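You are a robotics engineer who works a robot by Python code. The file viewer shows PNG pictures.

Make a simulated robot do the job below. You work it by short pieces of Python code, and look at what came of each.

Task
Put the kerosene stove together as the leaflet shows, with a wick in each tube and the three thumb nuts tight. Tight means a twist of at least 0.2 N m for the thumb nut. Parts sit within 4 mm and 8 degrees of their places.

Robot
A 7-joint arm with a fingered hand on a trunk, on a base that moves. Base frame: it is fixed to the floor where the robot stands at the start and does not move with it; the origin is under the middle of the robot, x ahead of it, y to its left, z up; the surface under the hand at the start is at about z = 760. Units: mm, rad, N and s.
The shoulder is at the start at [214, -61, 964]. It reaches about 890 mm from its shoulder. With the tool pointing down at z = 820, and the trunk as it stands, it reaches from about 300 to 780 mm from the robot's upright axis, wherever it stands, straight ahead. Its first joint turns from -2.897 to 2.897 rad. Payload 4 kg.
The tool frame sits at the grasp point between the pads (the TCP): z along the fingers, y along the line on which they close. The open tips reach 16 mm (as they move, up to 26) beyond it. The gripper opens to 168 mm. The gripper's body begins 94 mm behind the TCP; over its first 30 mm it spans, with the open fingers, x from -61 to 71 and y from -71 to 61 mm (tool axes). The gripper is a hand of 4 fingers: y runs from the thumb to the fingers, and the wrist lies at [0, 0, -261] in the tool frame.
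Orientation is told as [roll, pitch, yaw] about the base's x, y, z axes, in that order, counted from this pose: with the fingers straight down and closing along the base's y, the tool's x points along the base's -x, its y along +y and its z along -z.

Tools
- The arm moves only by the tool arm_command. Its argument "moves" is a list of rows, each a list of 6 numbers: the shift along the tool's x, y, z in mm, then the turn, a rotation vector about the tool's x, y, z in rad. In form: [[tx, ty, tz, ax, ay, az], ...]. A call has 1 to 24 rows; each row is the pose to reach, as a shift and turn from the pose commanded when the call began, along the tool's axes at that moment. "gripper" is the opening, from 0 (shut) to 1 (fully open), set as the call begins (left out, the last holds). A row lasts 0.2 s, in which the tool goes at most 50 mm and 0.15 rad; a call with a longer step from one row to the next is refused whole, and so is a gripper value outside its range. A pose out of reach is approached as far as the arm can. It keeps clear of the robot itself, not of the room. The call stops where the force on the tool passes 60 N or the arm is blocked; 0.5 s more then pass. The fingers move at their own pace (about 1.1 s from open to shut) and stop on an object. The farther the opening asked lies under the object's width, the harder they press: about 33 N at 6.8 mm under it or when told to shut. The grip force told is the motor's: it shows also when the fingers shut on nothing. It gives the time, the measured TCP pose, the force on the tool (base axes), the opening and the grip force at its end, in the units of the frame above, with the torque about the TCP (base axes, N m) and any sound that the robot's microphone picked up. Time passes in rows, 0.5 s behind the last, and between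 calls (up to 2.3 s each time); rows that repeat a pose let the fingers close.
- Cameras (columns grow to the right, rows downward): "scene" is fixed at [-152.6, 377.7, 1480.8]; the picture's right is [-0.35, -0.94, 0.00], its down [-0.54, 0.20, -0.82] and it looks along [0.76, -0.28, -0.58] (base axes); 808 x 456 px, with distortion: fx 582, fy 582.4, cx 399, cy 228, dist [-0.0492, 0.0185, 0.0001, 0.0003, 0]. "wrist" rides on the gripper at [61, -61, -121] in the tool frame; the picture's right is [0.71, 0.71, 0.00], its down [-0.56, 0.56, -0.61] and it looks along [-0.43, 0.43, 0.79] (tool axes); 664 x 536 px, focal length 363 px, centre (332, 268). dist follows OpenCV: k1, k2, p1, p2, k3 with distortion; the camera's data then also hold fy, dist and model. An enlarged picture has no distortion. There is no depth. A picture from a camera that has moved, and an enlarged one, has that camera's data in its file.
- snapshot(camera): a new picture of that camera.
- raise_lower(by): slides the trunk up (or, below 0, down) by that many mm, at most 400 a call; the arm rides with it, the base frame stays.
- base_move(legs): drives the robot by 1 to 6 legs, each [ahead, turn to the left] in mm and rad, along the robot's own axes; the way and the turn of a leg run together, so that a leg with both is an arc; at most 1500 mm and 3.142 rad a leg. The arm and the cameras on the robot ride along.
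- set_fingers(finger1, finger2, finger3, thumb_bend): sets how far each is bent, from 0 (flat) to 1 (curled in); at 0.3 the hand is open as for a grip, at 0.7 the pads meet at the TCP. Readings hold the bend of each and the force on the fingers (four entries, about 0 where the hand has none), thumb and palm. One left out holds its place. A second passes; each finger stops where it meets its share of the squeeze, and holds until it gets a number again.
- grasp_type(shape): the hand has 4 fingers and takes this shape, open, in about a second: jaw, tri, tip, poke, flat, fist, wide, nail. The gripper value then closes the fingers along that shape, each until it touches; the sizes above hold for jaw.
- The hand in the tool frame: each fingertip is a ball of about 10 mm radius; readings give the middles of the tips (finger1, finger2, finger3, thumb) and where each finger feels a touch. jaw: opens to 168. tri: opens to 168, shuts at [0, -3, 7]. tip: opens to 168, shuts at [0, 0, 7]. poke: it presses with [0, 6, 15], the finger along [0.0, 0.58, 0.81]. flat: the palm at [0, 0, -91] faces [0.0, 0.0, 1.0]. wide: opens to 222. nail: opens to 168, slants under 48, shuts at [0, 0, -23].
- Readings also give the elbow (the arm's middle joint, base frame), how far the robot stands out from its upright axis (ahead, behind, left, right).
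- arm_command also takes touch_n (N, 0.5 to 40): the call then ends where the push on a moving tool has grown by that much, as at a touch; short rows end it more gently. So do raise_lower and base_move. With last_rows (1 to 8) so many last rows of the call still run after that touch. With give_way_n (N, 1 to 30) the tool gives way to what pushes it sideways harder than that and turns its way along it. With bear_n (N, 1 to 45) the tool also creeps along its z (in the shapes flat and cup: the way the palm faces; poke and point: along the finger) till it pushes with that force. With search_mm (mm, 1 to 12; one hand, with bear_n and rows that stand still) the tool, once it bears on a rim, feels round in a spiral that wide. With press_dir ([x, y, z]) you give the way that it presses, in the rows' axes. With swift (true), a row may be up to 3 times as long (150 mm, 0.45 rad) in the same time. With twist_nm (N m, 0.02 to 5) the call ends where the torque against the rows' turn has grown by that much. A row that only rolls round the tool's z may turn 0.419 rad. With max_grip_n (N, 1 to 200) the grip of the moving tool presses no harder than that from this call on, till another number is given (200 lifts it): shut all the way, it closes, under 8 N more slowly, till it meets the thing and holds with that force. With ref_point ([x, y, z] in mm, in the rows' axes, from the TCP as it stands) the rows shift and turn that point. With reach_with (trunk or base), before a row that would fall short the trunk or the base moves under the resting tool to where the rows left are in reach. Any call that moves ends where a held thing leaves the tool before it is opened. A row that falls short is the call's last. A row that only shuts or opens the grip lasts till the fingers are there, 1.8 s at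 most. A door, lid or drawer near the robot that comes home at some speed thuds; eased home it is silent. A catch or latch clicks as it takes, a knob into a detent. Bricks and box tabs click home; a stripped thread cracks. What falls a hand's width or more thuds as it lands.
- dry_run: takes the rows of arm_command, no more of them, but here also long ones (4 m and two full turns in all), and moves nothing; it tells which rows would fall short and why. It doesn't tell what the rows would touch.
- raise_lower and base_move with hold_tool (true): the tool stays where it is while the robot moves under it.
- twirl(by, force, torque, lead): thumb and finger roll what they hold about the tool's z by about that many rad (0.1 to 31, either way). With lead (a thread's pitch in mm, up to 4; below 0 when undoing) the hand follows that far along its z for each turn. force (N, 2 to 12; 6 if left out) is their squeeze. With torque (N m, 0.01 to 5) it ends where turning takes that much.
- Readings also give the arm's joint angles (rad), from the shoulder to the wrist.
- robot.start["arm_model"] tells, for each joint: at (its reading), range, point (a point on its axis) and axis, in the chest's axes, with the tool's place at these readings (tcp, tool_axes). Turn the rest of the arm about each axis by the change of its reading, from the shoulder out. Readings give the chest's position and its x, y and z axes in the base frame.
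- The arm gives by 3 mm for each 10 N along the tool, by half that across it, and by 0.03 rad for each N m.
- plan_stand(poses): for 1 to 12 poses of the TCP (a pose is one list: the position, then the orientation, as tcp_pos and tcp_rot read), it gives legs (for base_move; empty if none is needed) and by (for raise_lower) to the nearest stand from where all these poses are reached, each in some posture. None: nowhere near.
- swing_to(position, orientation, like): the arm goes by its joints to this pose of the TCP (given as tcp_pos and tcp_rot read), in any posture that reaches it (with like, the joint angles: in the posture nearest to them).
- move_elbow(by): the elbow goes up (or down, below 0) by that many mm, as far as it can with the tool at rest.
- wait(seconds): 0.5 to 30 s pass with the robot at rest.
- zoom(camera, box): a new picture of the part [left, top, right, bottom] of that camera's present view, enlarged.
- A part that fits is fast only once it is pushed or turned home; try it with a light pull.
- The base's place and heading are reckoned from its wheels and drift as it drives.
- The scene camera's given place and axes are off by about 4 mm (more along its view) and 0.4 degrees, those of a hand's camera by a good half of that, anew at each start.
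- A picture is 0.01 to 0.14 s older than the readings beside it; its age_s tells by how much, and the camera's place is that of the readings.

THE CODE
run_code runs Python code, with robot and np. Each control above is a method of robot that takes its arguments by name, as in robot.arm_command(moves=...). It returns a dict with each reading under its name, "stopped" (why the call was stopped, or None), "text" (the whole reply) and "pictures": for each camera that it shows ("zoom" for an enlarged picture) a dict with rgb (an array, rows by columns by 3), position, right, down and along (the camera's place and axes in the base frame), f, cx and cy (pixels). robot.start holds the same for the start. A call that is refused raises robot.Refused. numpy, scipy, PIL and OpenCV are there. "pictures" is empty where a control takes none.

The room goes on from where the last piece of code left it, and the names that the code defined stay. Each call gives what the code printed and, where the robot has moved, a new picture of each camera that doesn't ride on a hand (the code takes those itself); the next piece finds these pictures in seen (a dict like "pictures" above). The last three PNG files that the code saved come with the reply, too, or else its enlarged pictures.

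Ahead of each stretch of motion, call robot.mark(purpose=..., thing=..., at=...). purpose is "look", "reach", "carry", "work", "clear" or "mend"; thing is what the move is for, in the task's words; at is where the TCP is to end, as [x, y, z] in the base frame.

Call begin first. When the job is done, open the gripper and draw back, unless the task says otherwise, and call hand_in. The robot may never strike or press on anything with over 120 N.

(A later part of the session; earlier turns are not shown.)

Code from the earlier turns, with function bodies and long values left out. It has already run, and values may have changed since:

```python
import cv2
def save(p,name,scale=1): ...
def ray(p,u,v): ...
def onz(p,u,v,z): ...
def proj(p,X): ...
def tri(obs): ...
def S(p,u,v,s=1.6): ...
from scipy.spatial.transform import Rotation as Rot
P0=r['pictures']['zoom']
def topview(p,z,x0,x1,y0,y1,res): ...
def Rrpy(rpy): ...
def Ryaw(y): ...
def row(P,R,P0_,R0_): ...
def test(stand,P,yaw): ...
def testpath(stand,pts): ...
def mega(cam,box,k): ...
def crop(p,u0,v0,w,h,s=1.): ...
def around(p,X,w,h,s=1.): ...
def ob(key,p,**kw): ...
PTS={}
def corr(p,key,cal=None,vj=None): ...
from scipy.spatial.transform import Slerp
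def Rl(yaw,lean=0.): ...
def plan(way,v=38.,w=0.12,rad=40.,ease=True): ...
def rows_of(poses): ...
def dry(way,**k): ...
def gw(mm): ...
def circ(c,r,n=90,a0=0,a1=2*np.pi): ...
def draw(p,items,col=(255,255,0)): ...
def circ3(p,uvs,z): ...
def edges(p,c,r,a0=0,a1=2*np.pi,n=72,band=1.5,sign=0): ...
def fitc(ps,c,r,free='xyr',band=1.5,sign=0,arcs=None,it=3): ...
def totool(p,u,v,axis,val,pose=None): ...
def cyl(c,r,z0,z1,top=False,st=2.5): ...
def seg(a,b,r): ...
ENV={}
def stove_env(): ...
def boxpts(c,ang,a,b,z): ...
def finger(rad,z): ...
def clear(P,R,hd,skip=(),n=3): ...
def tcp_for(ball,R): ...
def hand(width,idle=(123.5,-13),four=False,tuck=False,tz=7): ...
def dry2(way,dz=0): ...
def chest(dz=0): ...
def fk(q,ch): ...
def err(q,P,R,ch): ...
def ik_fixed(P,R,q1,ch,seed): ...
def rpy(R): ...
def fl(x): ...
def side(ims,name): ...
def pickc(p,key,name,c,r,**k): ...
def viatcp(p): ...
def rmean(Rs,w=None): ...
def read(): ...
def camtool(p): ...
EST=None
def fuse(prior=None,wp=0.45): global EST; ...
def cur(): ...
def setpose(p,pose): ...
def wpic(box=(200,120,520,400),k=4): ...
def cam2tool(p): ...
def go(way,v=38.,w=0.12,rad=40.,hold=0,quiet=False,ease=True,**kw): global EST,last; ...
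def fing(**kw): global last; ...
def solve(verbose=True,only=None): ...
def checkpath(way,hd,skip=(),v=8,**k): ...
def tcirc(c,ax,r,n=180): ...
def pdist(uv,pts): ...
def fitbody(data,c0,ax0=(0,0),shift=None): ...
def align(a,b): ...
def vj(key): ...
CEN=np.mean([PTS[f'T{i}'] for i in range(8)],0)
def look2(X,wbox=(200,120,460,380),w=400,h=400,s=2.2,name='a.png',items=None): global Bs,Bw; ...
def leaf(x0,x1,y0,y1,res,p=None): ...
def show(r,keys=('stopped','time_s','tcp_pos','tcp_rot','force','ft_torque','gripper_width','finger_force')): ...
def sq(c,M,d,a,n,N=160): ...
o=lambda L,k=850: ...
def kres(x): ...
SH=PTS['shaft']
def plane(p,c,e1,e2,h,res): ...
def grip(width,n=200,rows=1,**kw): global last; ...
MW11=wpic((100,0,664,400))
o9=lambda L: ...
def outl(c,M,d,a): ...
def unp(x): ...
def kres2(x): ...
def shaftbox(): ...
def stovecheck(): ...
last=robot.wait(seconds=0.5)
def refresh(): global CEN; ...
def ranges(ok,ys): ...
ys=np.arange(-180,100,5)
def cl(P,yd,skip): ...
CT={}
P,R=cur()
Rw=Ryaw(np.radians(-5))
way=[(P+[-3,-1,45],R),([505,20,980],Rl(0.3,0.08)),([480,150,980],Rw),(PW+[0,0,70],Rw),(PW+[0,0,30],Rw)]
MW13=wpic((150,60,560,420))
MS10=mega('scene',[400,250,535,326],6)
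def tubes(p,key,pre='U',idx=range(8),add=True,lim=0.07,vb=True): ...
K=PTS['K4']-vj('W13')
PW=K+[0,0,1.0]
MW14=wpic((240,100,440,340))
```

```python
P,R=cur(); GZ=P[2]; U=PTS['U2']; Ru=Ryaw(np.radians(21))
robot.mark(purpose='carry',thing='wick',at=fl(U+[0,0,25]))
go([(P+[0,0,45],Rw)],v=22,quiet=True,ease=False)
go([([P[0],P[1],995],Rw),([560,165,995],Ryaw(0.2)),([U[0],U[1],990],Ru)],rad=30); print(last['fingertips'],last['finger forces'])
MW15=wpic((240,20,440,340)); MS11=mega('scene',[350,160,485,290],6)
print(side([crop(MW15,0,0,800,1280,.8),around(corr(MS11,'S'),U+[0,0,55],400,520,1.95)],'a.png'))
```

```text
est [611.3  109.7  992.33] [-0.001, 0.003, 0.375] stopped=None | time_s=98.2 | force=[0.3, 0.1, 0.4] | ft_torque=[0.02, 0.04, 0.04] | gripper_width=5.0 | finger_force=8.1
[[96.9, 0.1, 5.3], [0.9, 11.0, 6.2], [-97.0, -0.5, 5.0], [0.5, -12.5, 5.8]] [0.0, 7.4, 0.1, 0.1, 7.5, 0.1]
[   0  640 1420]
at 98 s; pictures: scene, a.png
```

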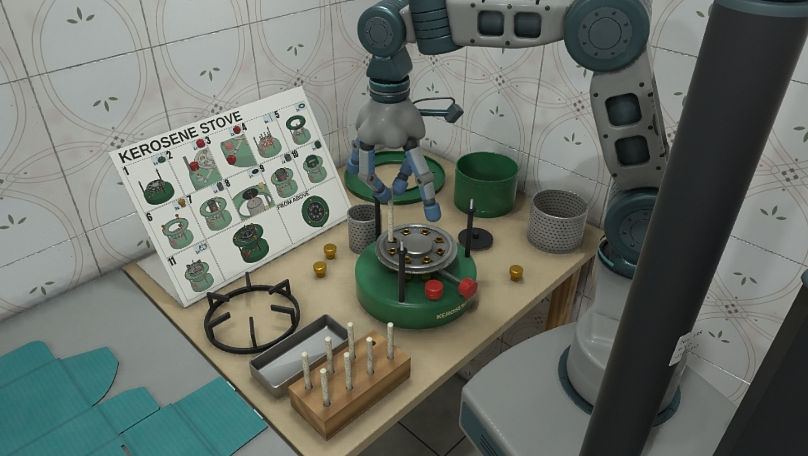

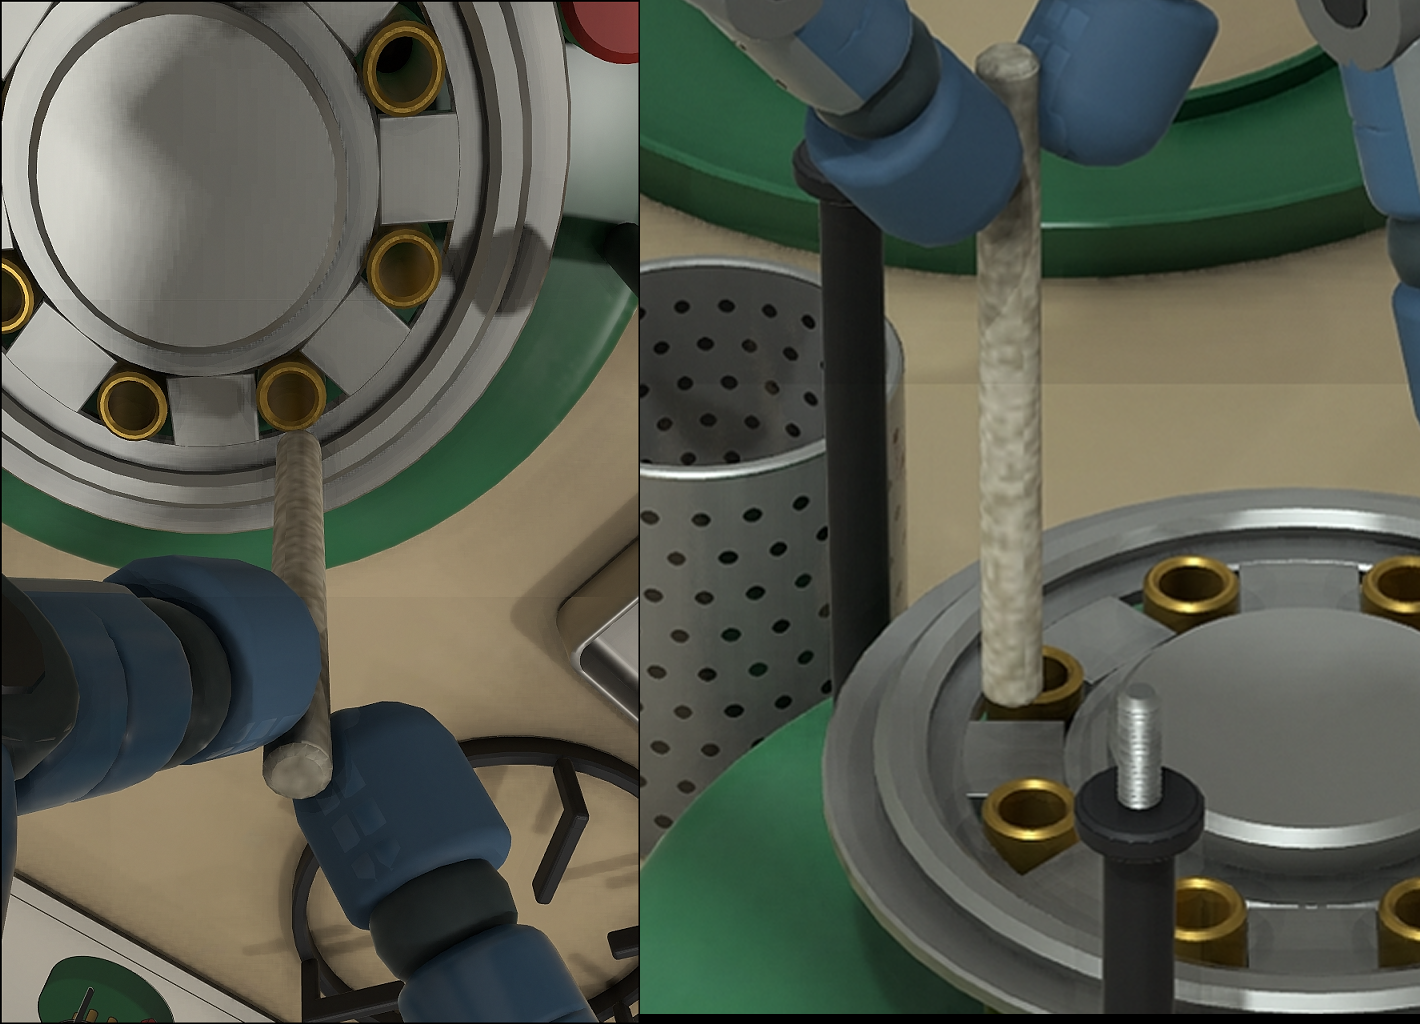

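```python
q=corr(MW15,'Wx')
for i in (1,2,3,4):
    for r_ in (5.15,): print(i,[(lambda t:(t[0][:2]-PTS[f'U{i}'][:2],t[0][3].round(2),t[1],t[2]))(fitc(q,PTS[f'U{i}'],r_,band=b_,sign=1)) for b_ in (1.2,2.0)])
def gradim(p,sg):
    im=cv2.GaussianBlur(p['rgb'].astype(np.float32),(0,0),sg); im=np.log(im+12)
    return cv2.Sobel(im,cv2.CV_32F,1,0,ksize=3)/8*sg,cv2.Sobel(im,cv2.CV_32F,0,1,ksize=3)/8*sg
def sil(p,top,bot,r=4.0,t0=0.3,ntop=True):
    ax=(top-bot)/np.linalg.norm(top-bot); t=np.linspace(t0,0.99,40); C=top+np.outer(t,bot-top)
    v=p['position']-bot; n=np.cross(ax,v); n/=np.linalg.norm(n); m=np.cross(n,ax)
    a=np.linspace(-1.3,1.3,24); arc=np.outer(np.cos(a),m)+np.outer(np.sin(a),n)
    X=[C+r*n,C-r*n,bot+r*arc]; N=[np.tile(n,(40,1)),np.tile(-n,(40,1)),arc]
    if ntop: X.append(top-3.7*arc); N.append(-arc)
    X=np.concatenate(X); N=np.concatenate(N); uv=proj(p,X); d=proj(p,X+0.1*N)-uv
    tan=np.gradient(uv,axis=0)
    k=0
    for n_ in (40,40,24,24)[:4 if ntop else 3]:
        tan[k:k+n_]=np.gradient(uv[k:k+n_],axis=0); k+=n_
    nn=np.stack([tan[:,1],-tan[:,0]],1); nn/=np.linalg.norm(nn,axis=1)[:,None]+1e-9
    return uv,nn
def escore(G,uv,nn):
    U,V=uv[:,0].astype(np.float32)[None],uv[:,1].astype(np.float32)[None]
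    gx=cv2.remap(G[0],U,V,cv2.INTER_LINEAR)[0]; gy=cv2.remap(G[1],U,V,cv2.INTER_LINEAR)[0]
    g=np.linalg.norm(gx*nn[:,:1]+gy*nn[:,1:],axis=1); tg=np.linalg.norm(gx*nn[:,1:]-gy*nn[:,:1],axis=1)
    return np.sqrt(np.clip(g-tg,0,0.25)+1e-3).sum()
from scipy.optimize import minimize
def wickfit(ps,top0,L,freeL=False,span=6,zs=1.0):
    def tb(x): 
        top=top0+x[:3]; d=np.array([x[3]-x[0],x[4]-x[1]]); Lq=L+(x[5] if freeL else 0); return top,top+np.r_[d,-np.sqrt(Lq**2-d@d)]
    def cost(x,Gs): 
        t,b=tb(x); return -sum(escore(G,*sil(p,t,b,t0=0.42 if p['cam']=='wrist' else 0.27)) for p,G in zip(ps,Gs))+0.25*(x[0]**2+x[1]**2)+0.5*(x[2]/zs)**2
    Gs=[gradim(p,3.0) for p in ps]
    c=sorted((cost(np.array([0,0,0,a,b,0.]),Gs),a,b) for a in np.arange(-span,span+.1,.75) for b in np.arange(-span,span+.1,.75))[:4]
    G2=[gradim(p,1.5) for p in ps]; best=[]
    for _,a,b in c:
        x=np.array([0,0,0,a,b,0.])
        for G,st in ((Gs,.7),(G2,.3)):
            s=minimize(cost,x,args=(G,),method='Nelder-Mead',options=dict(initial_simplex=np.vstack([x,x+st*np.eye(6)]),xatol=.03,fatol=.02,maxfev=400)); x=s.x
        best.append((s.fun,x))
    f,x=min(best,key=lambda t:t[0]); t,b=tb(x); return t,b,f
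qw=corr(MW15,'Wx'); qs=corr(MS11,'S'); Aw=crop(qw,0,0,800,1280,.8); As=around(qs,U+[0,0,55],400,520,1.95)
print('top',tri([(Aw,298,768),(As,1006-640,63)]),'bottom',tri([(Aw,298,450),(As,1012-640,690)]))
t,b,f=wickfit([qw,qs],tri([(Aw,298,768),(As,1006-640,63)])[0],107,freeL=True); print(t,b,np.linalg.norm(t-b),f,'tcp',cur()[0])
def wdraw(p,t,b):
    im=p['rgb'].copy()
    for u,v in sil(p,t,b)[0][::2]: cv2.circle(im,(int(round(u*8)),int(round(v*8))),8,(255,0,255),-1,cv2.LINE_AA,3)
    return im
side([wdraw(Aw,t,b),wdraw(As,t,b)],'a.png')
```

```text
1 [(array([-0.83,  0.31]), np.float64(5.46), 0.09, 72), (array([-0.4 ,  0.81]), np.float64(6.03), 0.02, 72)]
2 [(array([-1. ,  0.4]), np.float64(5.46), 0.1, 72), (array([-1.03,  1.01]), np.float64(5.69), 0.14, 72)]
3 [(array([-0.67,  0.44]), np.float64(5.5), 0.12, 72), (array([-1.26,  0.57]), np.float64(6.01), 0.04, 72)]
4 [(array([-0.28,  0.15]), np.float64(5.59), 0.1, 72), (array([-0.69,  0.58]), np.float64(6.01), 0.03, 72)]
top (array([611.42, 110.48, 993.93]), [0.24, 0.24]) bottom (array([611.36, 110.63, 886.33]), [0.03, 0.03])
[611.49 110.77 995.09] [610.84 111.04 887.25] 107.84024648083694 -75.00308638453684 tcp [611.3  109.7  992.33]
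at 98 s; pictures: a.png
```

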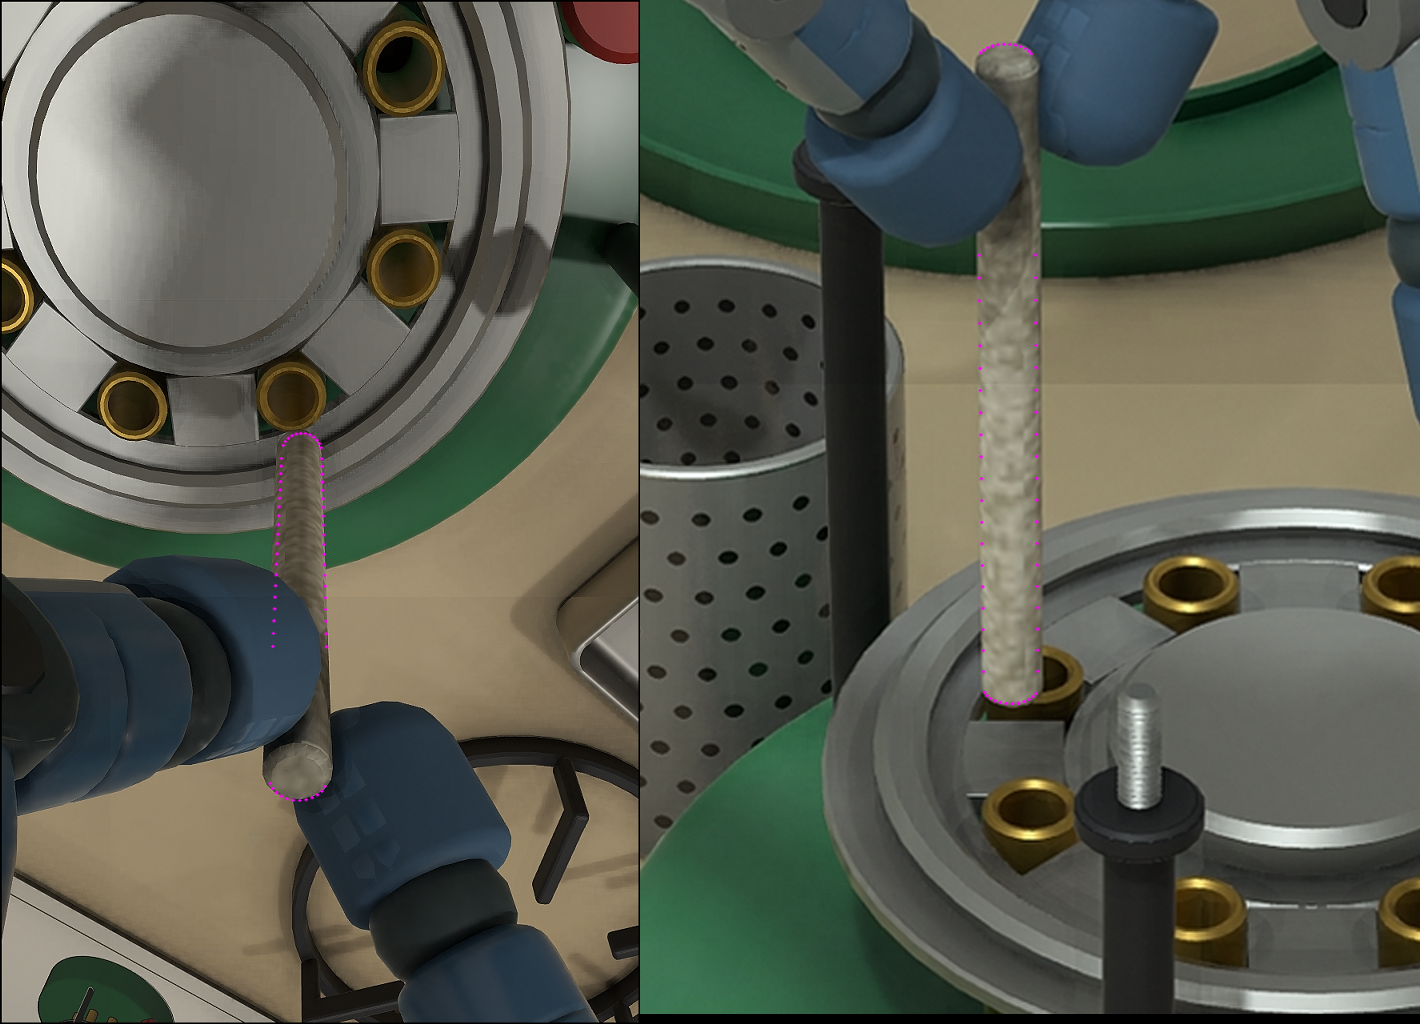

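```python
def tubes(p,key,pre='U',idx=range(8),add=True,vb=True):
    q=corr(p,key); out={}
    for i in idx:
        c=PTS[f'{pre}{i}']; u,v=proj(q,c)
        if not(45<u<q['rgb'].shape[1]-45 and 45<v<q['rgb'].shape[0]-45): continue
        best=None
        for d in ([0,0],[1.2,0],[-1.2,0],[0,1.2],[0,-1.2]):
            try: x,e,n=fitc(q,c+[*d,0],6.0,band=1.3,sign=1)
            except Exception: continue
            if n>=60 and 5.85<x[3]<6.2 and e<0.075 and (best is None or e<best[1]): best=(x,e,n)
            if best is not None and best[1]<0.045: break
        if best:
            out[i]=best[0][:3]-c
            if vb: print(i,out[i][:2],best[1],end='; ')
            if add: ob(key,p,**{f'{pre}{i}':tuple(proj(q,best[0][:3]))})
    if vb: print()
    return out
sil.__defaults__=(4.35,0.3,True)
tubes(MW11,'W11','T'); tubes(MW15,'W15')
solve(only=['U2','K0']); refresh()
def anchor(d):
    global EST
    EST=(EST[0]+d,EST[1])
anchor(vj('W15')); qw=corr(MW15,'W15'); qs=corr(MS11,'S')
t,b,f=wickfit([qw,qs],t,107.8,freeL=True); WL=np.linalg.norm(t-b); print(t,b,WL,f,'tube',PTS['U2'],'top in tool',EST[1].T@(t-EST[0]))
def insert(i,t,b,drop=6.,yaw=None):
    P,R=cur(); U=PTS[f'U{i}']; Q=align((t-b)/np.linalg.norm(t-b),[0,0,1.]); R2=Q@R; off=Q@(P-b)
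    print('tilt',np.degrees(Rot.from_matrix(Q).magnitude()).round(1),'bottom off',b-U)
    zend=U[2]+19+drop-np.linalg.norm(t-b)
    go([(U+[0,0,4]+off,R2),(U+[0,0,-9]+off,R2)],v=5,w=0.03,rad=2,ease=False,touch_n=1.5,quiet=True)
    if last['stopped']: show(last); return False
    go([(np.r_[U[:2],zend]+off,R2)],v=14,ease=True); return not last['stopped']
ok=insert(2,t,b); print(ok,last['finger forces'])
mw,ms=look2(PTS['U2']+[0,0,15],wbox=(240,140,440,340),w=400,h=380)
```

```text
2 [-0.4   0.13] 0.04; 3 [-0.56 -0.04] 0.03; 4 [-0.59 -0.07] 0.02; 5 [-0.52  0.07] 0.02; 6 [-0.39 -0.18] 0.03; 7 [-0.35 -0.19] 0.04; 
1 [-0.4   0.81] 0.02; 2 [-0.56  0.89] 0.03; 3 [-1.25  0.56] 0.02; 4 [-0.67  0.56] 0.02; 
CAL {'S': array([ 5.3 ,  5.17, -5.38,  8.57, -7.33, -6.54]), 'W': array([-0.45, -3.25, -0.61, -2.05, -0.85, -2.08]), 'O': array([-2.13, -4.12,  9.28])} sd [1.9  2.03 1.9  1.18 1.66 1.55 0.76 1.56 1.27 1.62 1.51 1.36] cost 33.2
S None {'shaft': 0.37}
O0 [-0.01 -0.02 -0.01 -0.03 -0.22  0.03] {'T5': 0.51, 'T6': 0.34, 'shaft': 0.34}
W1 [-0.58  0.2   0.18  0.33  0.14  0.03] {}
W11 [ 0.19  0.23 -0.15  0.04 -0.08 -0.  ] {}
W13 [ 0.05  0.4   1.16  0.29  0.   -0.  ] {'K4': 0.32}
W15 [ 0.27 -0.44 -0.25 -0.26 -0.1  -0.1 ] {}
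W2 [-0.17  0.12 -0.15  0.15  0.1  -0.08] {}
W3 [-0.16  0.15 -0.28 -0.17  0.17  0.23] {}
W4 [-0.09 -0.28 -0.11 -0.09  0.05 -0.06] {}
W5 [-0.03  0.07 -0.02  0.01  0.01  0.02] {}
W8 [ 0.59 -0.47 -0.02 -0.22 -0.06 -0.14] {'T2': 0.43}
K0 [428.25 175.08 873.8 ] [0.92 0.87 1.92]
U2 [612.27 106.99 862.35] [0.8  0.84 1.9 ]
[611.79 109.88 994.54] [611.67 110.06 885.5 ] 109.04355846658346 -83.9858013587243 tube [612.27 106.99 862.35] top in tool [-0.42  0.48 -2.46]
tilt 0.1 bottom off [-0.59  3.07 23.15]
est [612.3  105.89 884.14] [-0.002, 0.004, 0.373] stopped=None | time_s=101.9 | force=[-0.4, -0.3, -0.5] | ft_torque=[0.01, 0.02, -0.04] | gripper_width=6.6 | finger_force=8.3
True [0.0, 7.9, 0.0, 0.0, 7.9, 0.0]
split 800
at 102 s; pictures: scene, a.png
```

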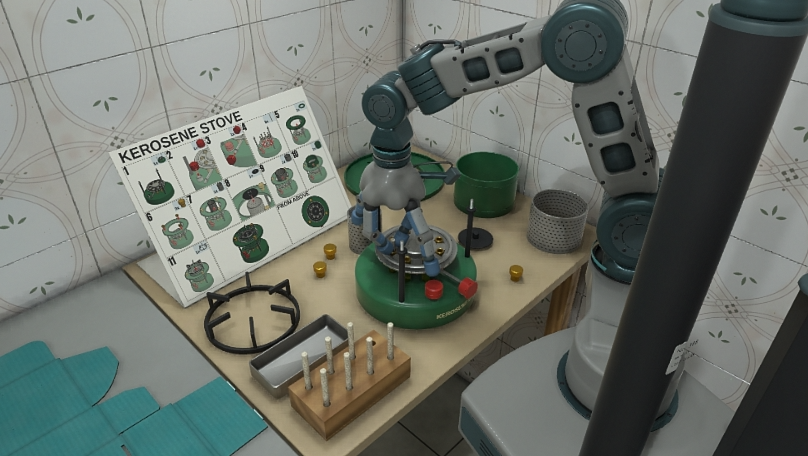

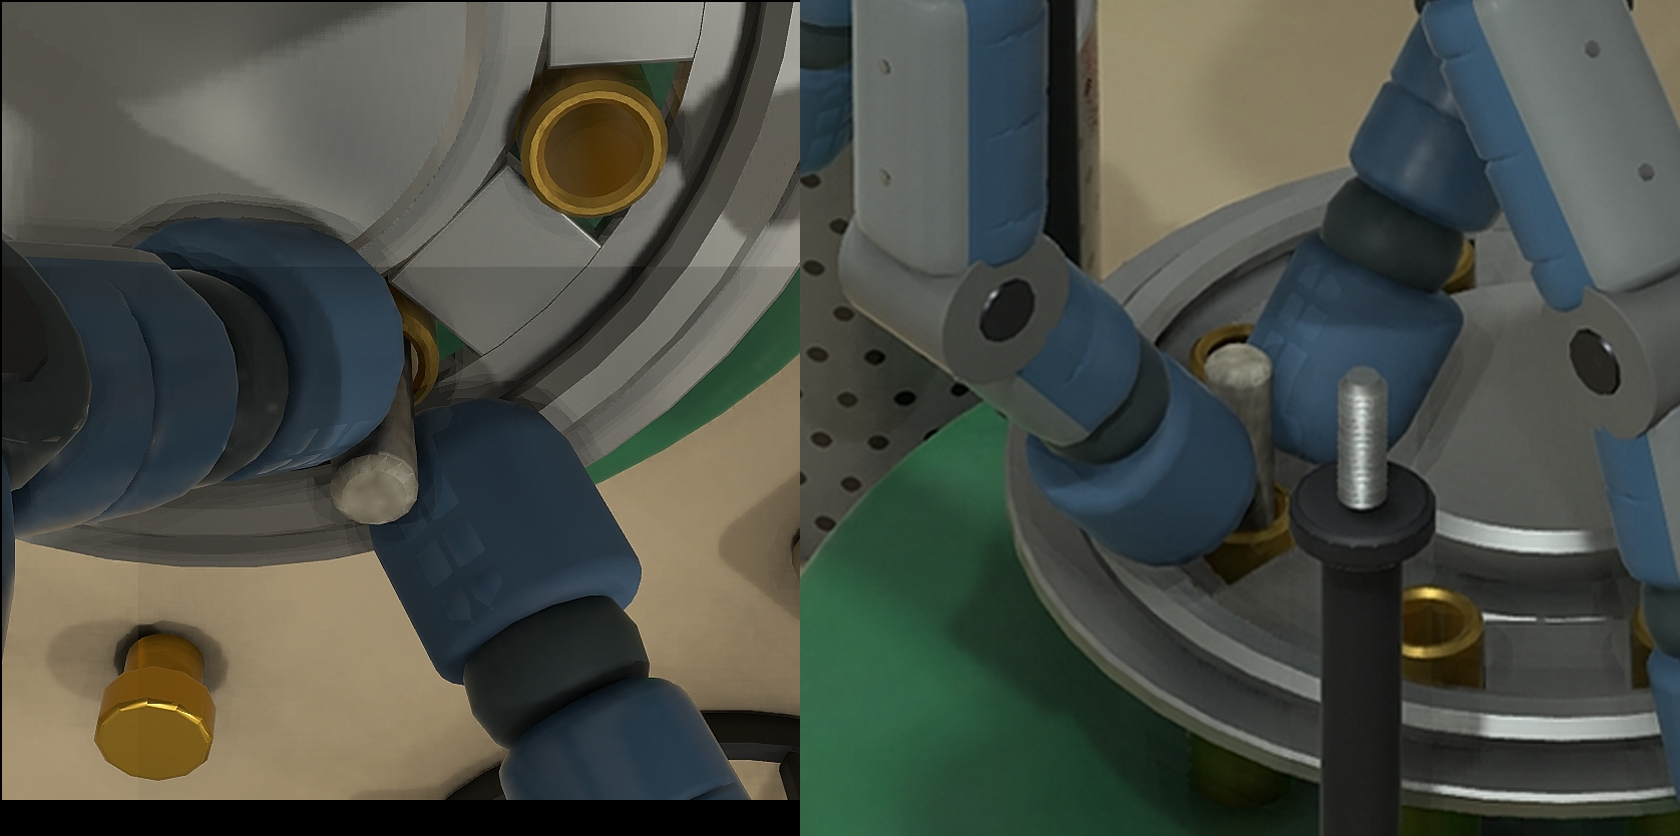

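```python
def release_and_next(k,yawk,zhover=22):
    """open while rising, then flow to above wick k"""
    P,R=cur(); K=PTS[f'K{k}']; Rw=Ryaw(np.radians(yawk))
    robot.mark(purpose='clear',thing='wick',at=fl([P[0],P[1],975]))
    global last,EST
    ps=[(P+[0,0,z],R) for z in (1.5,4,12,35,65)]
    last=robot.arm_command(moves=rows_of(ps),gripper=gw(18)); EST=ps[-1]
    if last['stopped']: show(last); fuse(); return False
    robot.mark(purpose='reach',thing='wick',at=fl(K+[0,0,2]))
    way=[([P[0],P[1],978],R),([K[0],K[1],978],Rw),(K+[0,0,zhover],Rw)]
    go(way,rad=25); return not last['stopped']
del ENV['K4']; ENV['W2']=cyl(PTS['U2'],4.4,863,883,True)
release_and_next(0,-7); print(last['joint angles'])
mw=wpic((200,60,480,360)); ms=mega('scene',[350,200,485,276],6); q=corr(mw,'Wx')
side([crop(dict(q,rgb=draw(q,[PTS[f'K{i}'] for i in range(8)])),0,0,1120,1200,.7),around(corr(ms,'S'),CEN,480,400,2)],'a.png')
```

```text
est [428.07 175.69 894.87] [-0.001, 0.004, -0.118] stopped=None | time_s=106.0 | force=[0.0, -0.7, -0.1] | ft_torque=[0.05, 0.0, 0.0] | gripper_width=17.7 | finger_force=0.0
[0.641, -1.897, 0.168, 1.995, -0.007, 0.981, -0.051]
at 106 s; pictures: scene, a.png
```

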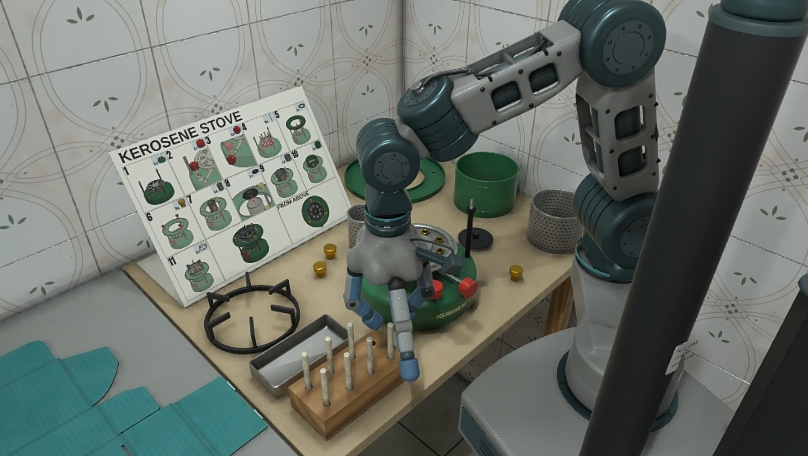

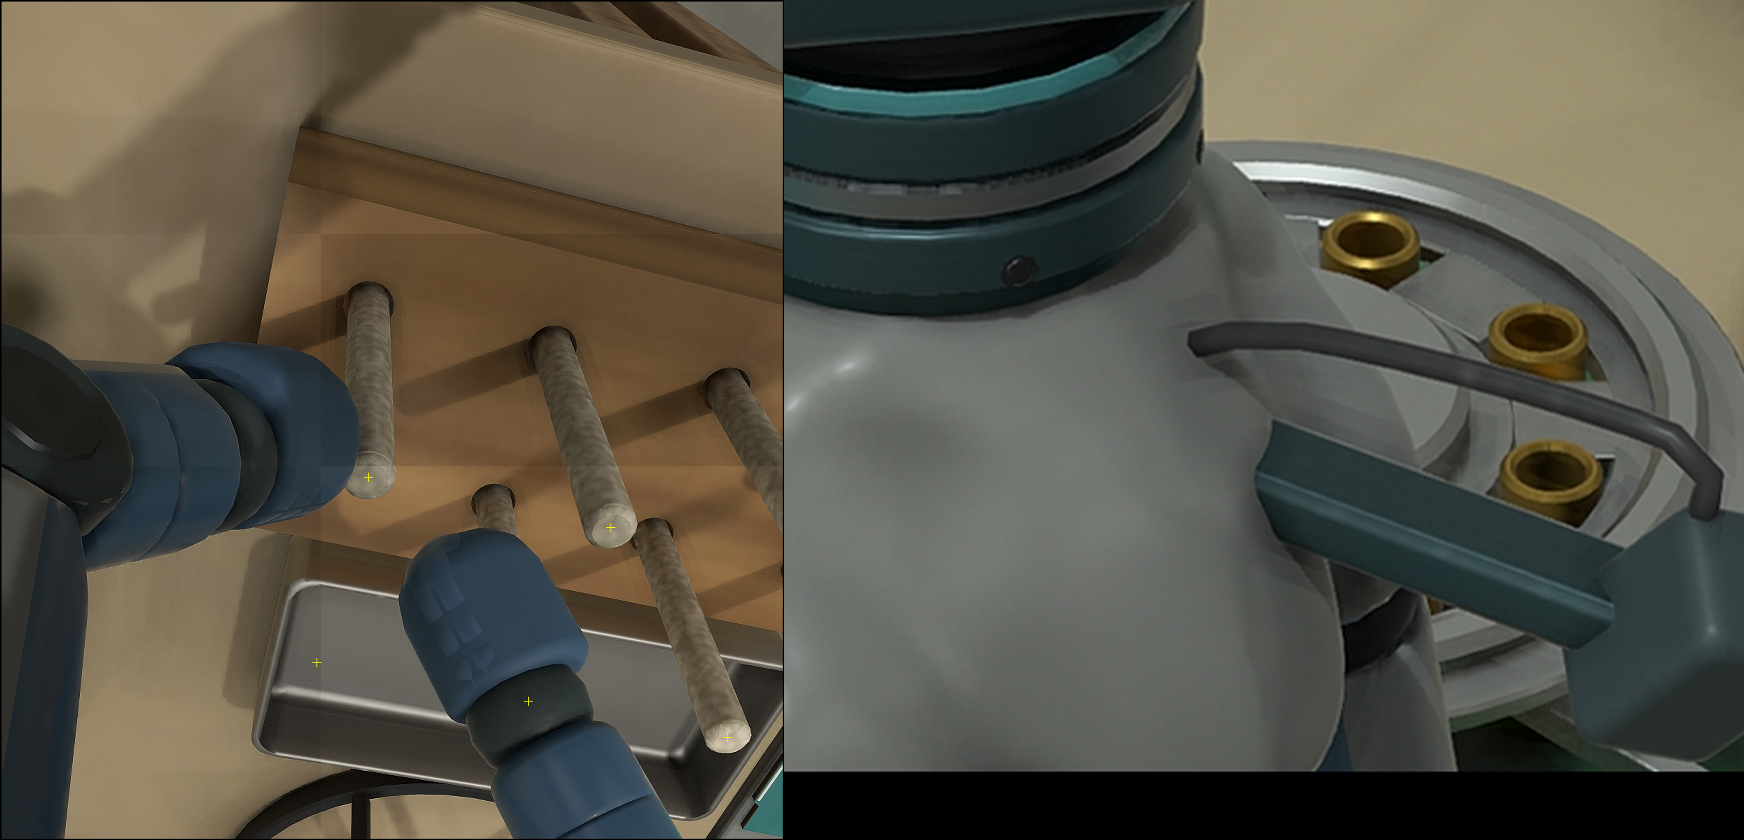

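```python
def fetch(k,i,yawu,via):
    global last,EST
    P,R=cur(); K=PTS[f'K{k}']; U=PTS[f'U{i}']; Ru=Ryaw(np.radians(yawu))
    if abs(P[2]-K[2]-1.5)>2: go([(K+[0,0,1.5],R)],v=14,quiet=True)
    last=robot.arm_command(moves=[[0,0,0,0,0,0]],gripper=0.,max_grip_n=8); fuse(EST[0])
    print('grip',last['gripper_width'],last['finger forces'],last.get('touch'))
    if not 3<last['gripper_width']<11: return False
    ENV.pop(f'K{k}',None); P,R=cur(); toff=K[2]-P[2]
    robot.mark(purpose='carry',thing='wick',at=fl(U+[0,0,26]))
    Rm=Slerp([0,1],Rot.from_matrix([R,Ru]))(0.55).as_matrix()
    poses=[(P+[0,0,z],R) for z in (8,25,50)]; p_=cur(); EST=poses[-1]
    poses+=plan([([P[0],P[1],1000],R),([*via,1000],Rm),([U[0],U[1],1000],Ru),([U[0],U[1],U[2]+10+109-toff],Ru)],rad=22)
    EST=p_
    while poses:
        ch,poses=poses[:24],poses[24:]; last=robot.arm_command(moves=rows_of(ch)); EST=ch[-1]
        if last['stopped']: show(last); fuse(); return False
    fuse(EST[0]); globals()['TOFF']=toff; print('hover',EST[0],last['finger forces']); return True
NV=[16]
def measure(i):
    global WT_,WB_
    NV[0]+=1; key=f'W{NV[0]}'; U=PTS[f'U{i}']
    mw=wpic((170,0,500,340)); u,v=proj(corr(P0,'S'),U+[0,0,55]); u=(u-P0['cx'])*582/P0['f']+399; v=(v-P0['cy'])*582/P0['f']+228
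    ms=corr(mega('scene',[u-40,v-45,u+40,v+45],6),'S')
    off=tubes(mw,key,idx=[j for j in range(8) if f'W{j}' not in ENV and j!=i],add=True)
    d=-np.median(list(off.values()),0) if off else np.zeros(3)
    anchor(d); qw=corr(setpose(dict(mw),cur()),'Wx'); P,R=cur()
    t,b,f=wickfit([qw,ms],P+[0,0,TOFF+0.5],109,zs=1.2); WT_,WB_=t,b
    print('shift',d,'top',t-U,'bottom',b-U,'score',round(f,1))
    Aw=around(qw,(t+b)/2-[0,0,25],640,900,.95); As=around(ms,U+[0,0,55],400,500,1.7); it=[circ(U,6,30)]
    side([wdraw(dict(Aw,rgb=draw(Aw,it)),t,b),wdraw(dict(As,rgb=draw(As,it)),t,b)],'a.png')
    return mw,ms
if fetch(0,3,25,(560,168)): mw,ms=measure(3)
```

```text
grip 5.5 [0.0, 7.1, 0.1, 0.0, 7.2, 0.0] [None, [-0.2, 4.2, 6.1], None, [-0.9, -5.3, 6.3]]
stopped=stopped in row 5: the held thing left the tool; the commande | time_s=109.5 | tcp_pos=[428.2, 175.5, 921.5] | tcp_rot=[0.0, 0.003, -0.117] | force=[0.1, 0.0, -0.2] | ft_torque=[0.03, 0.01, 0.01] | gripper_width=0.0 | finger_force=6.0
at 110 s; pictures: scene
```

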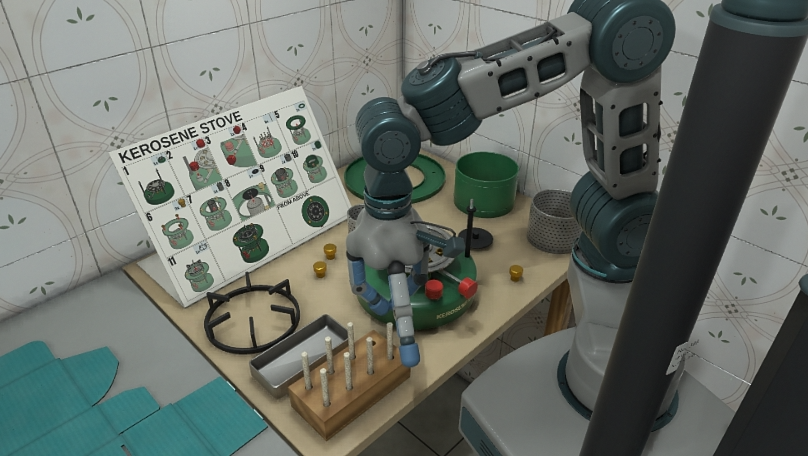

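```python
print(last['text'])
mw=wpic((200,60,480,360)); ms=mega('scene',[330,300,465,376],6); q=corr(mw,'Wx')
side([crop(dict(q,rgb=draw(q,[PTS[f'K{i}'] for i in range(8)])),0,0,1120,1200,.7),(lambda a:draw(a,[PTS[f'K{i}'] for i in range(8)]))(around(corr(ms,'S'),PTS['K0']-[0,0,20],480,400,2))],'a.png')
```

```text
time_s: 109.5
tcp_pos: [428.2, 175.5, 921.5]
tcp_rot: [0.0, 0.003, -0.117]
force: [0.1, 0.0, -0.2]
ft_torque: [0.03, 0.01, 0.01]
gripper_width: 0.0
finger_force: 6.0
shape: tip
bend: [0.06, 0.7, 0.07, 0.7]
finger forces: [0.0, 0.0, 0.0, 0.1, 0.0, 0.0]
fingertips: [[121.8, 0.1, -11.0], [0.2, 8.2, 7.0], [-122.7, 0.1, -11.1], [-0.5, -7.6, 7.8]]
joint angles: [0.609, -1.871, 0.11, 1.97, -0.007, 1.063, -0.045]
elbow: [385.6, -89.5, 1288.4]
joints allow a turn about the tool's z of: [3.142, -2.967]
trunk travel left (down, up): [-517.0, 73.0]
robot x, y, heading: [171.2, -85.6, 0.14]
stands out: [429.0, 263.0, 280.0, 267.0]
chest position: [165.6, -84.4, 1034.0]
chest axes: [[0.99, 0.1409, 0.0], [-0.1409, 0.99, -0.0001], [0.0, 0.0001, 1.0]]
stopped in row 5: the held thing left the tool; the commanded pose is now the measured one
at 110 s; pictures: a.png
```

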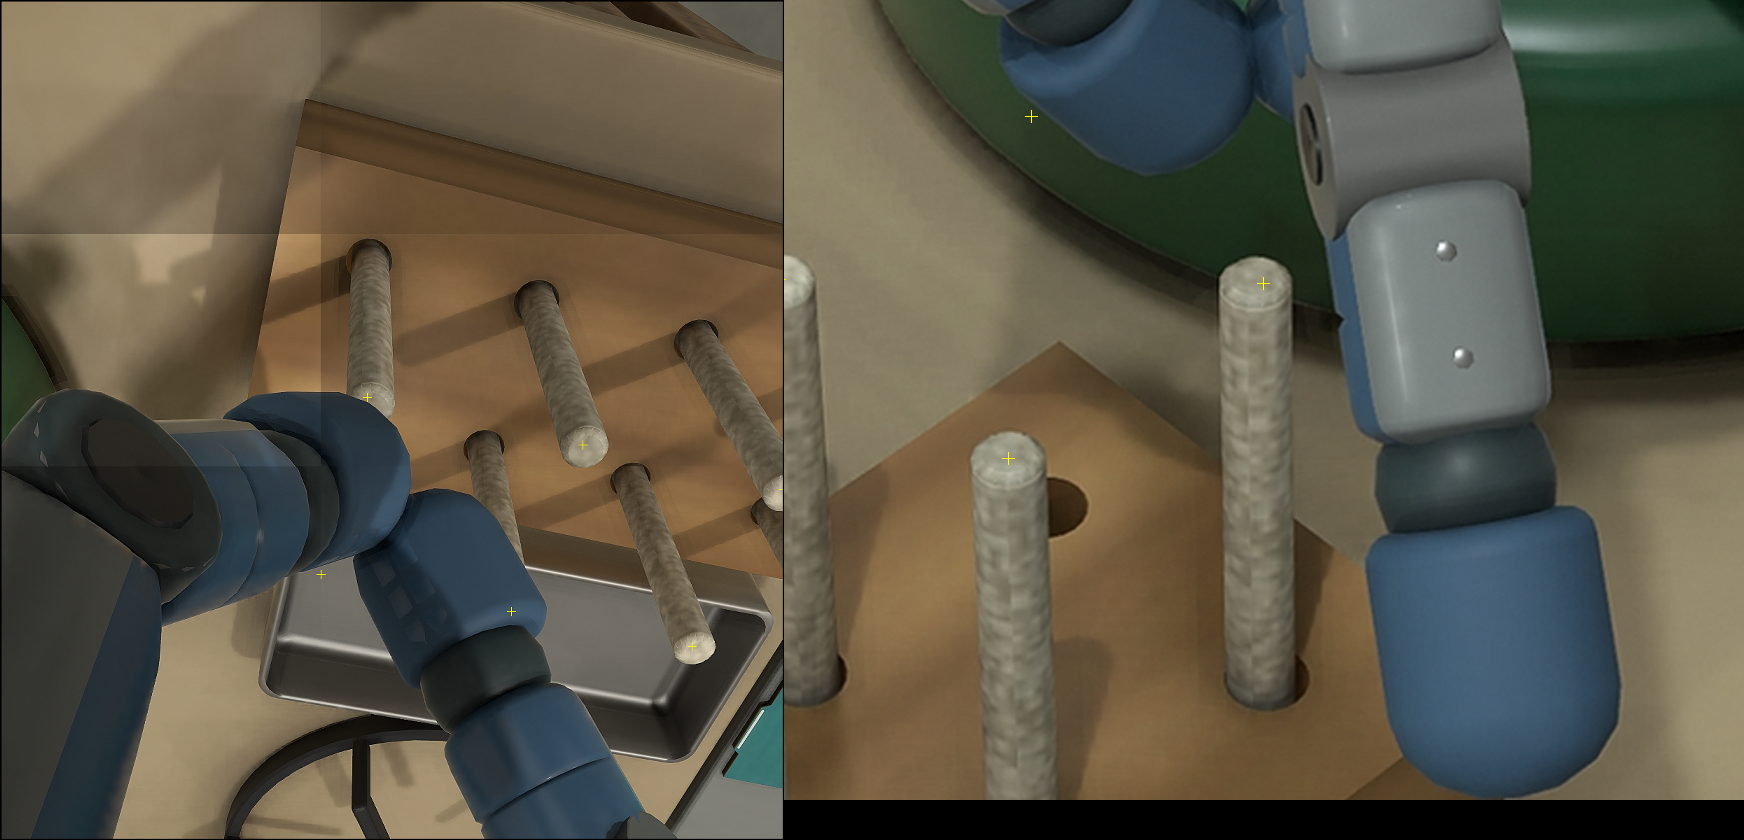

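```python
def fetch(k,i,yawu,via,dk=(0,0,0)):
    global last,EST
    P,R=cur(); K=PTS[f'K{k}']+dk; U=PTS[f'U{i}']; Ru=Ryaw(np.radians(yawu))
    if abs(P[2]-K[2]+2.5)>1.5: go([(K-[0,0,2.5],R)],v=14,quiet=True)
    last=robot.arm_command(moves=[[0,0,0,0,0,0]],gripper=0.,max_grip_n=9); fuse(EST[0])
    print('grip',last['gripper_width'],last['finger forces'],last.get('touch'))
    if not 3<last['gripper_width']<11: return False
    ENV.pop(f'K{k}',None); P,R=cur(); toff=K[2]-P[2]
    robot.mark(purpose='carry',thing='wick',at=fl(U+[0,0,26]))
    Rm=Slerp([0,1],Rot.from_matrix([R,Ru]))(0.55).as_matrix()
    poses=[(P+[0,0,z],R) for z in (5,15,30,48)]; p_=cur(); EST=poses[-1]
    poses+=plan([([P[0],P[1],998],R),([*via,998],Rm),([U[0],U[1],998],Ru),([U[0],U[1],U[2]+10+109-toff],Ru)],rad=22)
    EST=p_
    while poses:
        ch,poses=poses[:24],poses[24:]; last=robot.arm_command(moves=rows_of(ch)); EST=ch[-1]
        if last['stopped']: show(last); fuse(); return False
    fuse(EST[0]); globals()['TOFF']=toff; print('hover',EST[0],last['finger forces']); return True
robot.mark(purpose='mend',thing='wick',at=fl(PTS['K0']-[0,0,2.5]))
P,R=cur(); dk=np.array([0.2,0.9,0])
go([(PTS['K0']+dk+[0,0,30],R),(PTS['K0']+dk-[0,0,2.5],R)],v=12,gripper=gw(18))
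if fetch(0,3,25,(560,168),dk): mw,ms=measure(3)
```

```text
est [428.22 176.42 870.37] [-0.0, 0.004, -0.118] stopped=None | time_s=111.2 | force=[0.5, 0.3, -0.1] | ft_torque=[-0.02, 0.0, 0.0] | gripper_width=18.2 | finger_force=0.0
grip 6.4 [0.0, 7.8, 0.0, 0.0, 7.9, 0.0] [None, [-0.9, 5.0, 5.9], None, [-1.0, -3.7, 6.4]]
hover [581.5   92.22 976.53] [0.0, 7.5, 0.0, 0.1, 7.4, 0.0]
0 [-0.54 -0.32] 0.02; 1 [-0.51 -0.26] 0.02; 4 [-0.68 -0.27] 0.02; 5 [-0.91 -0.33] 0.02; 6 [-0.99 -0.41] 0.02; 7 [-1.35 -0.8 ] 0.02; 
shift [ 0.8   0.32 -0.  ] top [  1.24   2.01 120.33] bottom [ 2.61  0.36 11.35] score -84.3
at 116 s; pictures: scene, a.png
```

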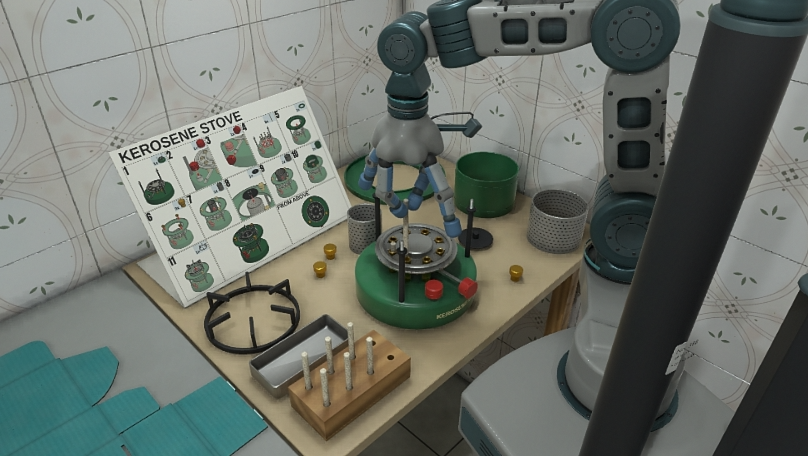

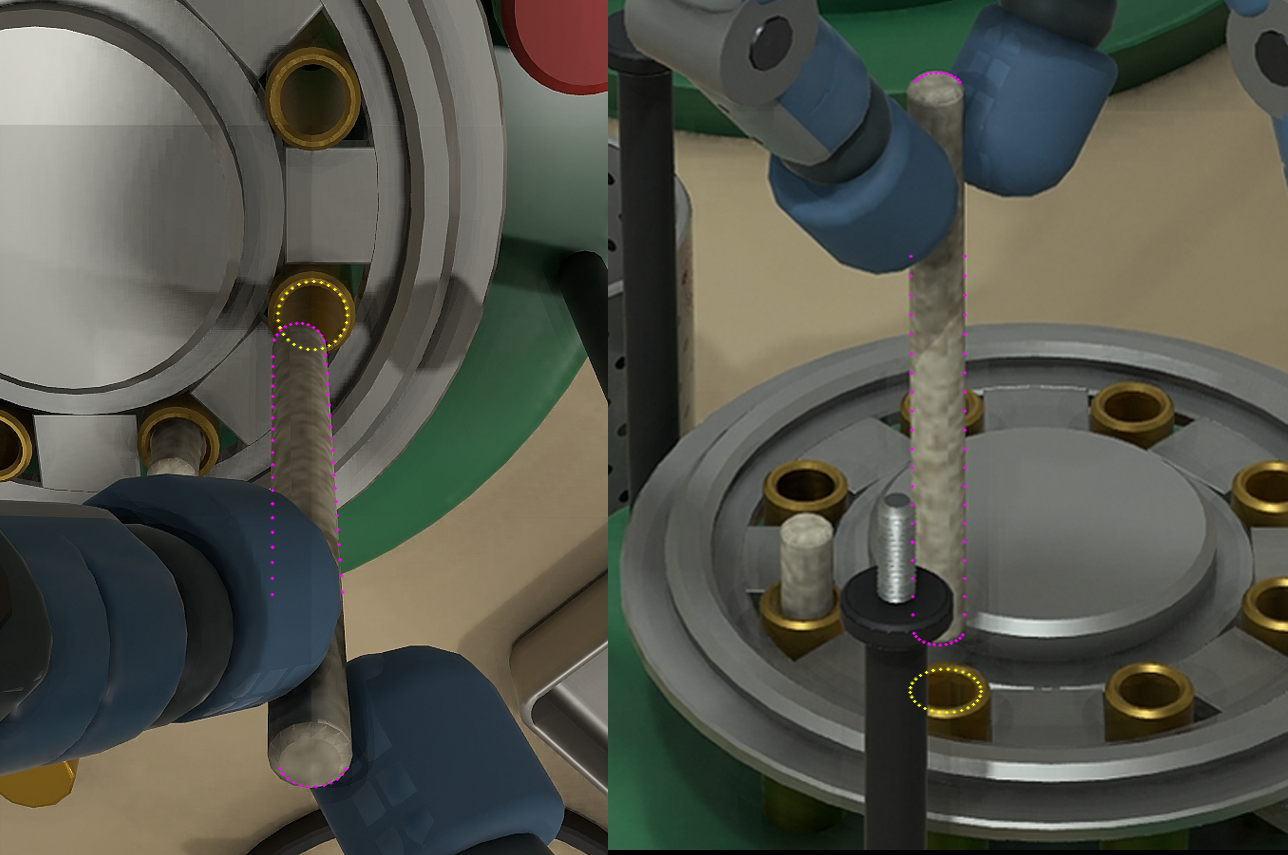

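```python
import inspect
print(cur())
print(WT_,WB_)
print({k:np.round(v,1) for k,v in PTS.items() if k[0] in 'UKQ'})
```

```text
(array([582.3 ,  92.55, 976.53]), array([[-0.91, -0.42, -0.  ],
       [-0.42,  0.91,  0.  ],
       [ 0.  ,  0.  , -1.  ]]))
[582.12  94.45 982.65] [583.49  92.79 873.67]
{'K0': array([428.3, 175.1, 873.8]), 'K1': array([410.7, 213.3, 873.8]), 'K2': array([393.3, 251.4, 873.8]), 'K3': array([375.7, 289.7, 873.8]), 'K4': array([466.2, 192.8, 873.9]), 'K5': array([449. , 230.8, 873.8]), 'K6': array([431.6, 268.9, 873.8]), 'K7': array([413.9, 307.1, 873.7]), 'U0': array([659.4,  63.9, 862.3]), 'U1': array([644.7,  95.2, 862.3]), 'U2': array([612.3, 107. , 862.3]), 'U3': array([580.9,  92.4, 862.3]), 'U4': array([569.1,  60. , 862.3]), 'U5': array([583.9,  28.7, 862.3]), 'U6': array([616.5,  16.9, 862.3]), 'U7': array([647.9,  31.8, 863.1]), 'Q0': array([705.1, 104.1, 943.1]), 'Q1': array([533. , 119.6, 943.1]), 'Q2': array([605.9, -36.6, 943.1])}
at 116 s; pictures: none, as the robot has not moved
```

```python
ok=insert(3,WT_,WB_,drop=12.5); print(ok,cur()[0])
mw=wpic((170,0,500,340)); save(mw['rgb'],'a.png')
```

```text
tilt 1.1 bottom off [ 2.61  0.36 11.35]
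est [580.33  90.38 888.04] [0.025, 0.004, 0.435] stopped=None | time_s=118.9 | force=[-0.5, -0.7, -0.3] | ft_torque=[0.01, 0.05, -0.01] | gripper_width=6.4 | finger_force=9.0
True [580.33  90.38 888.04]
at 119 s; pictures: scene, a.png
```

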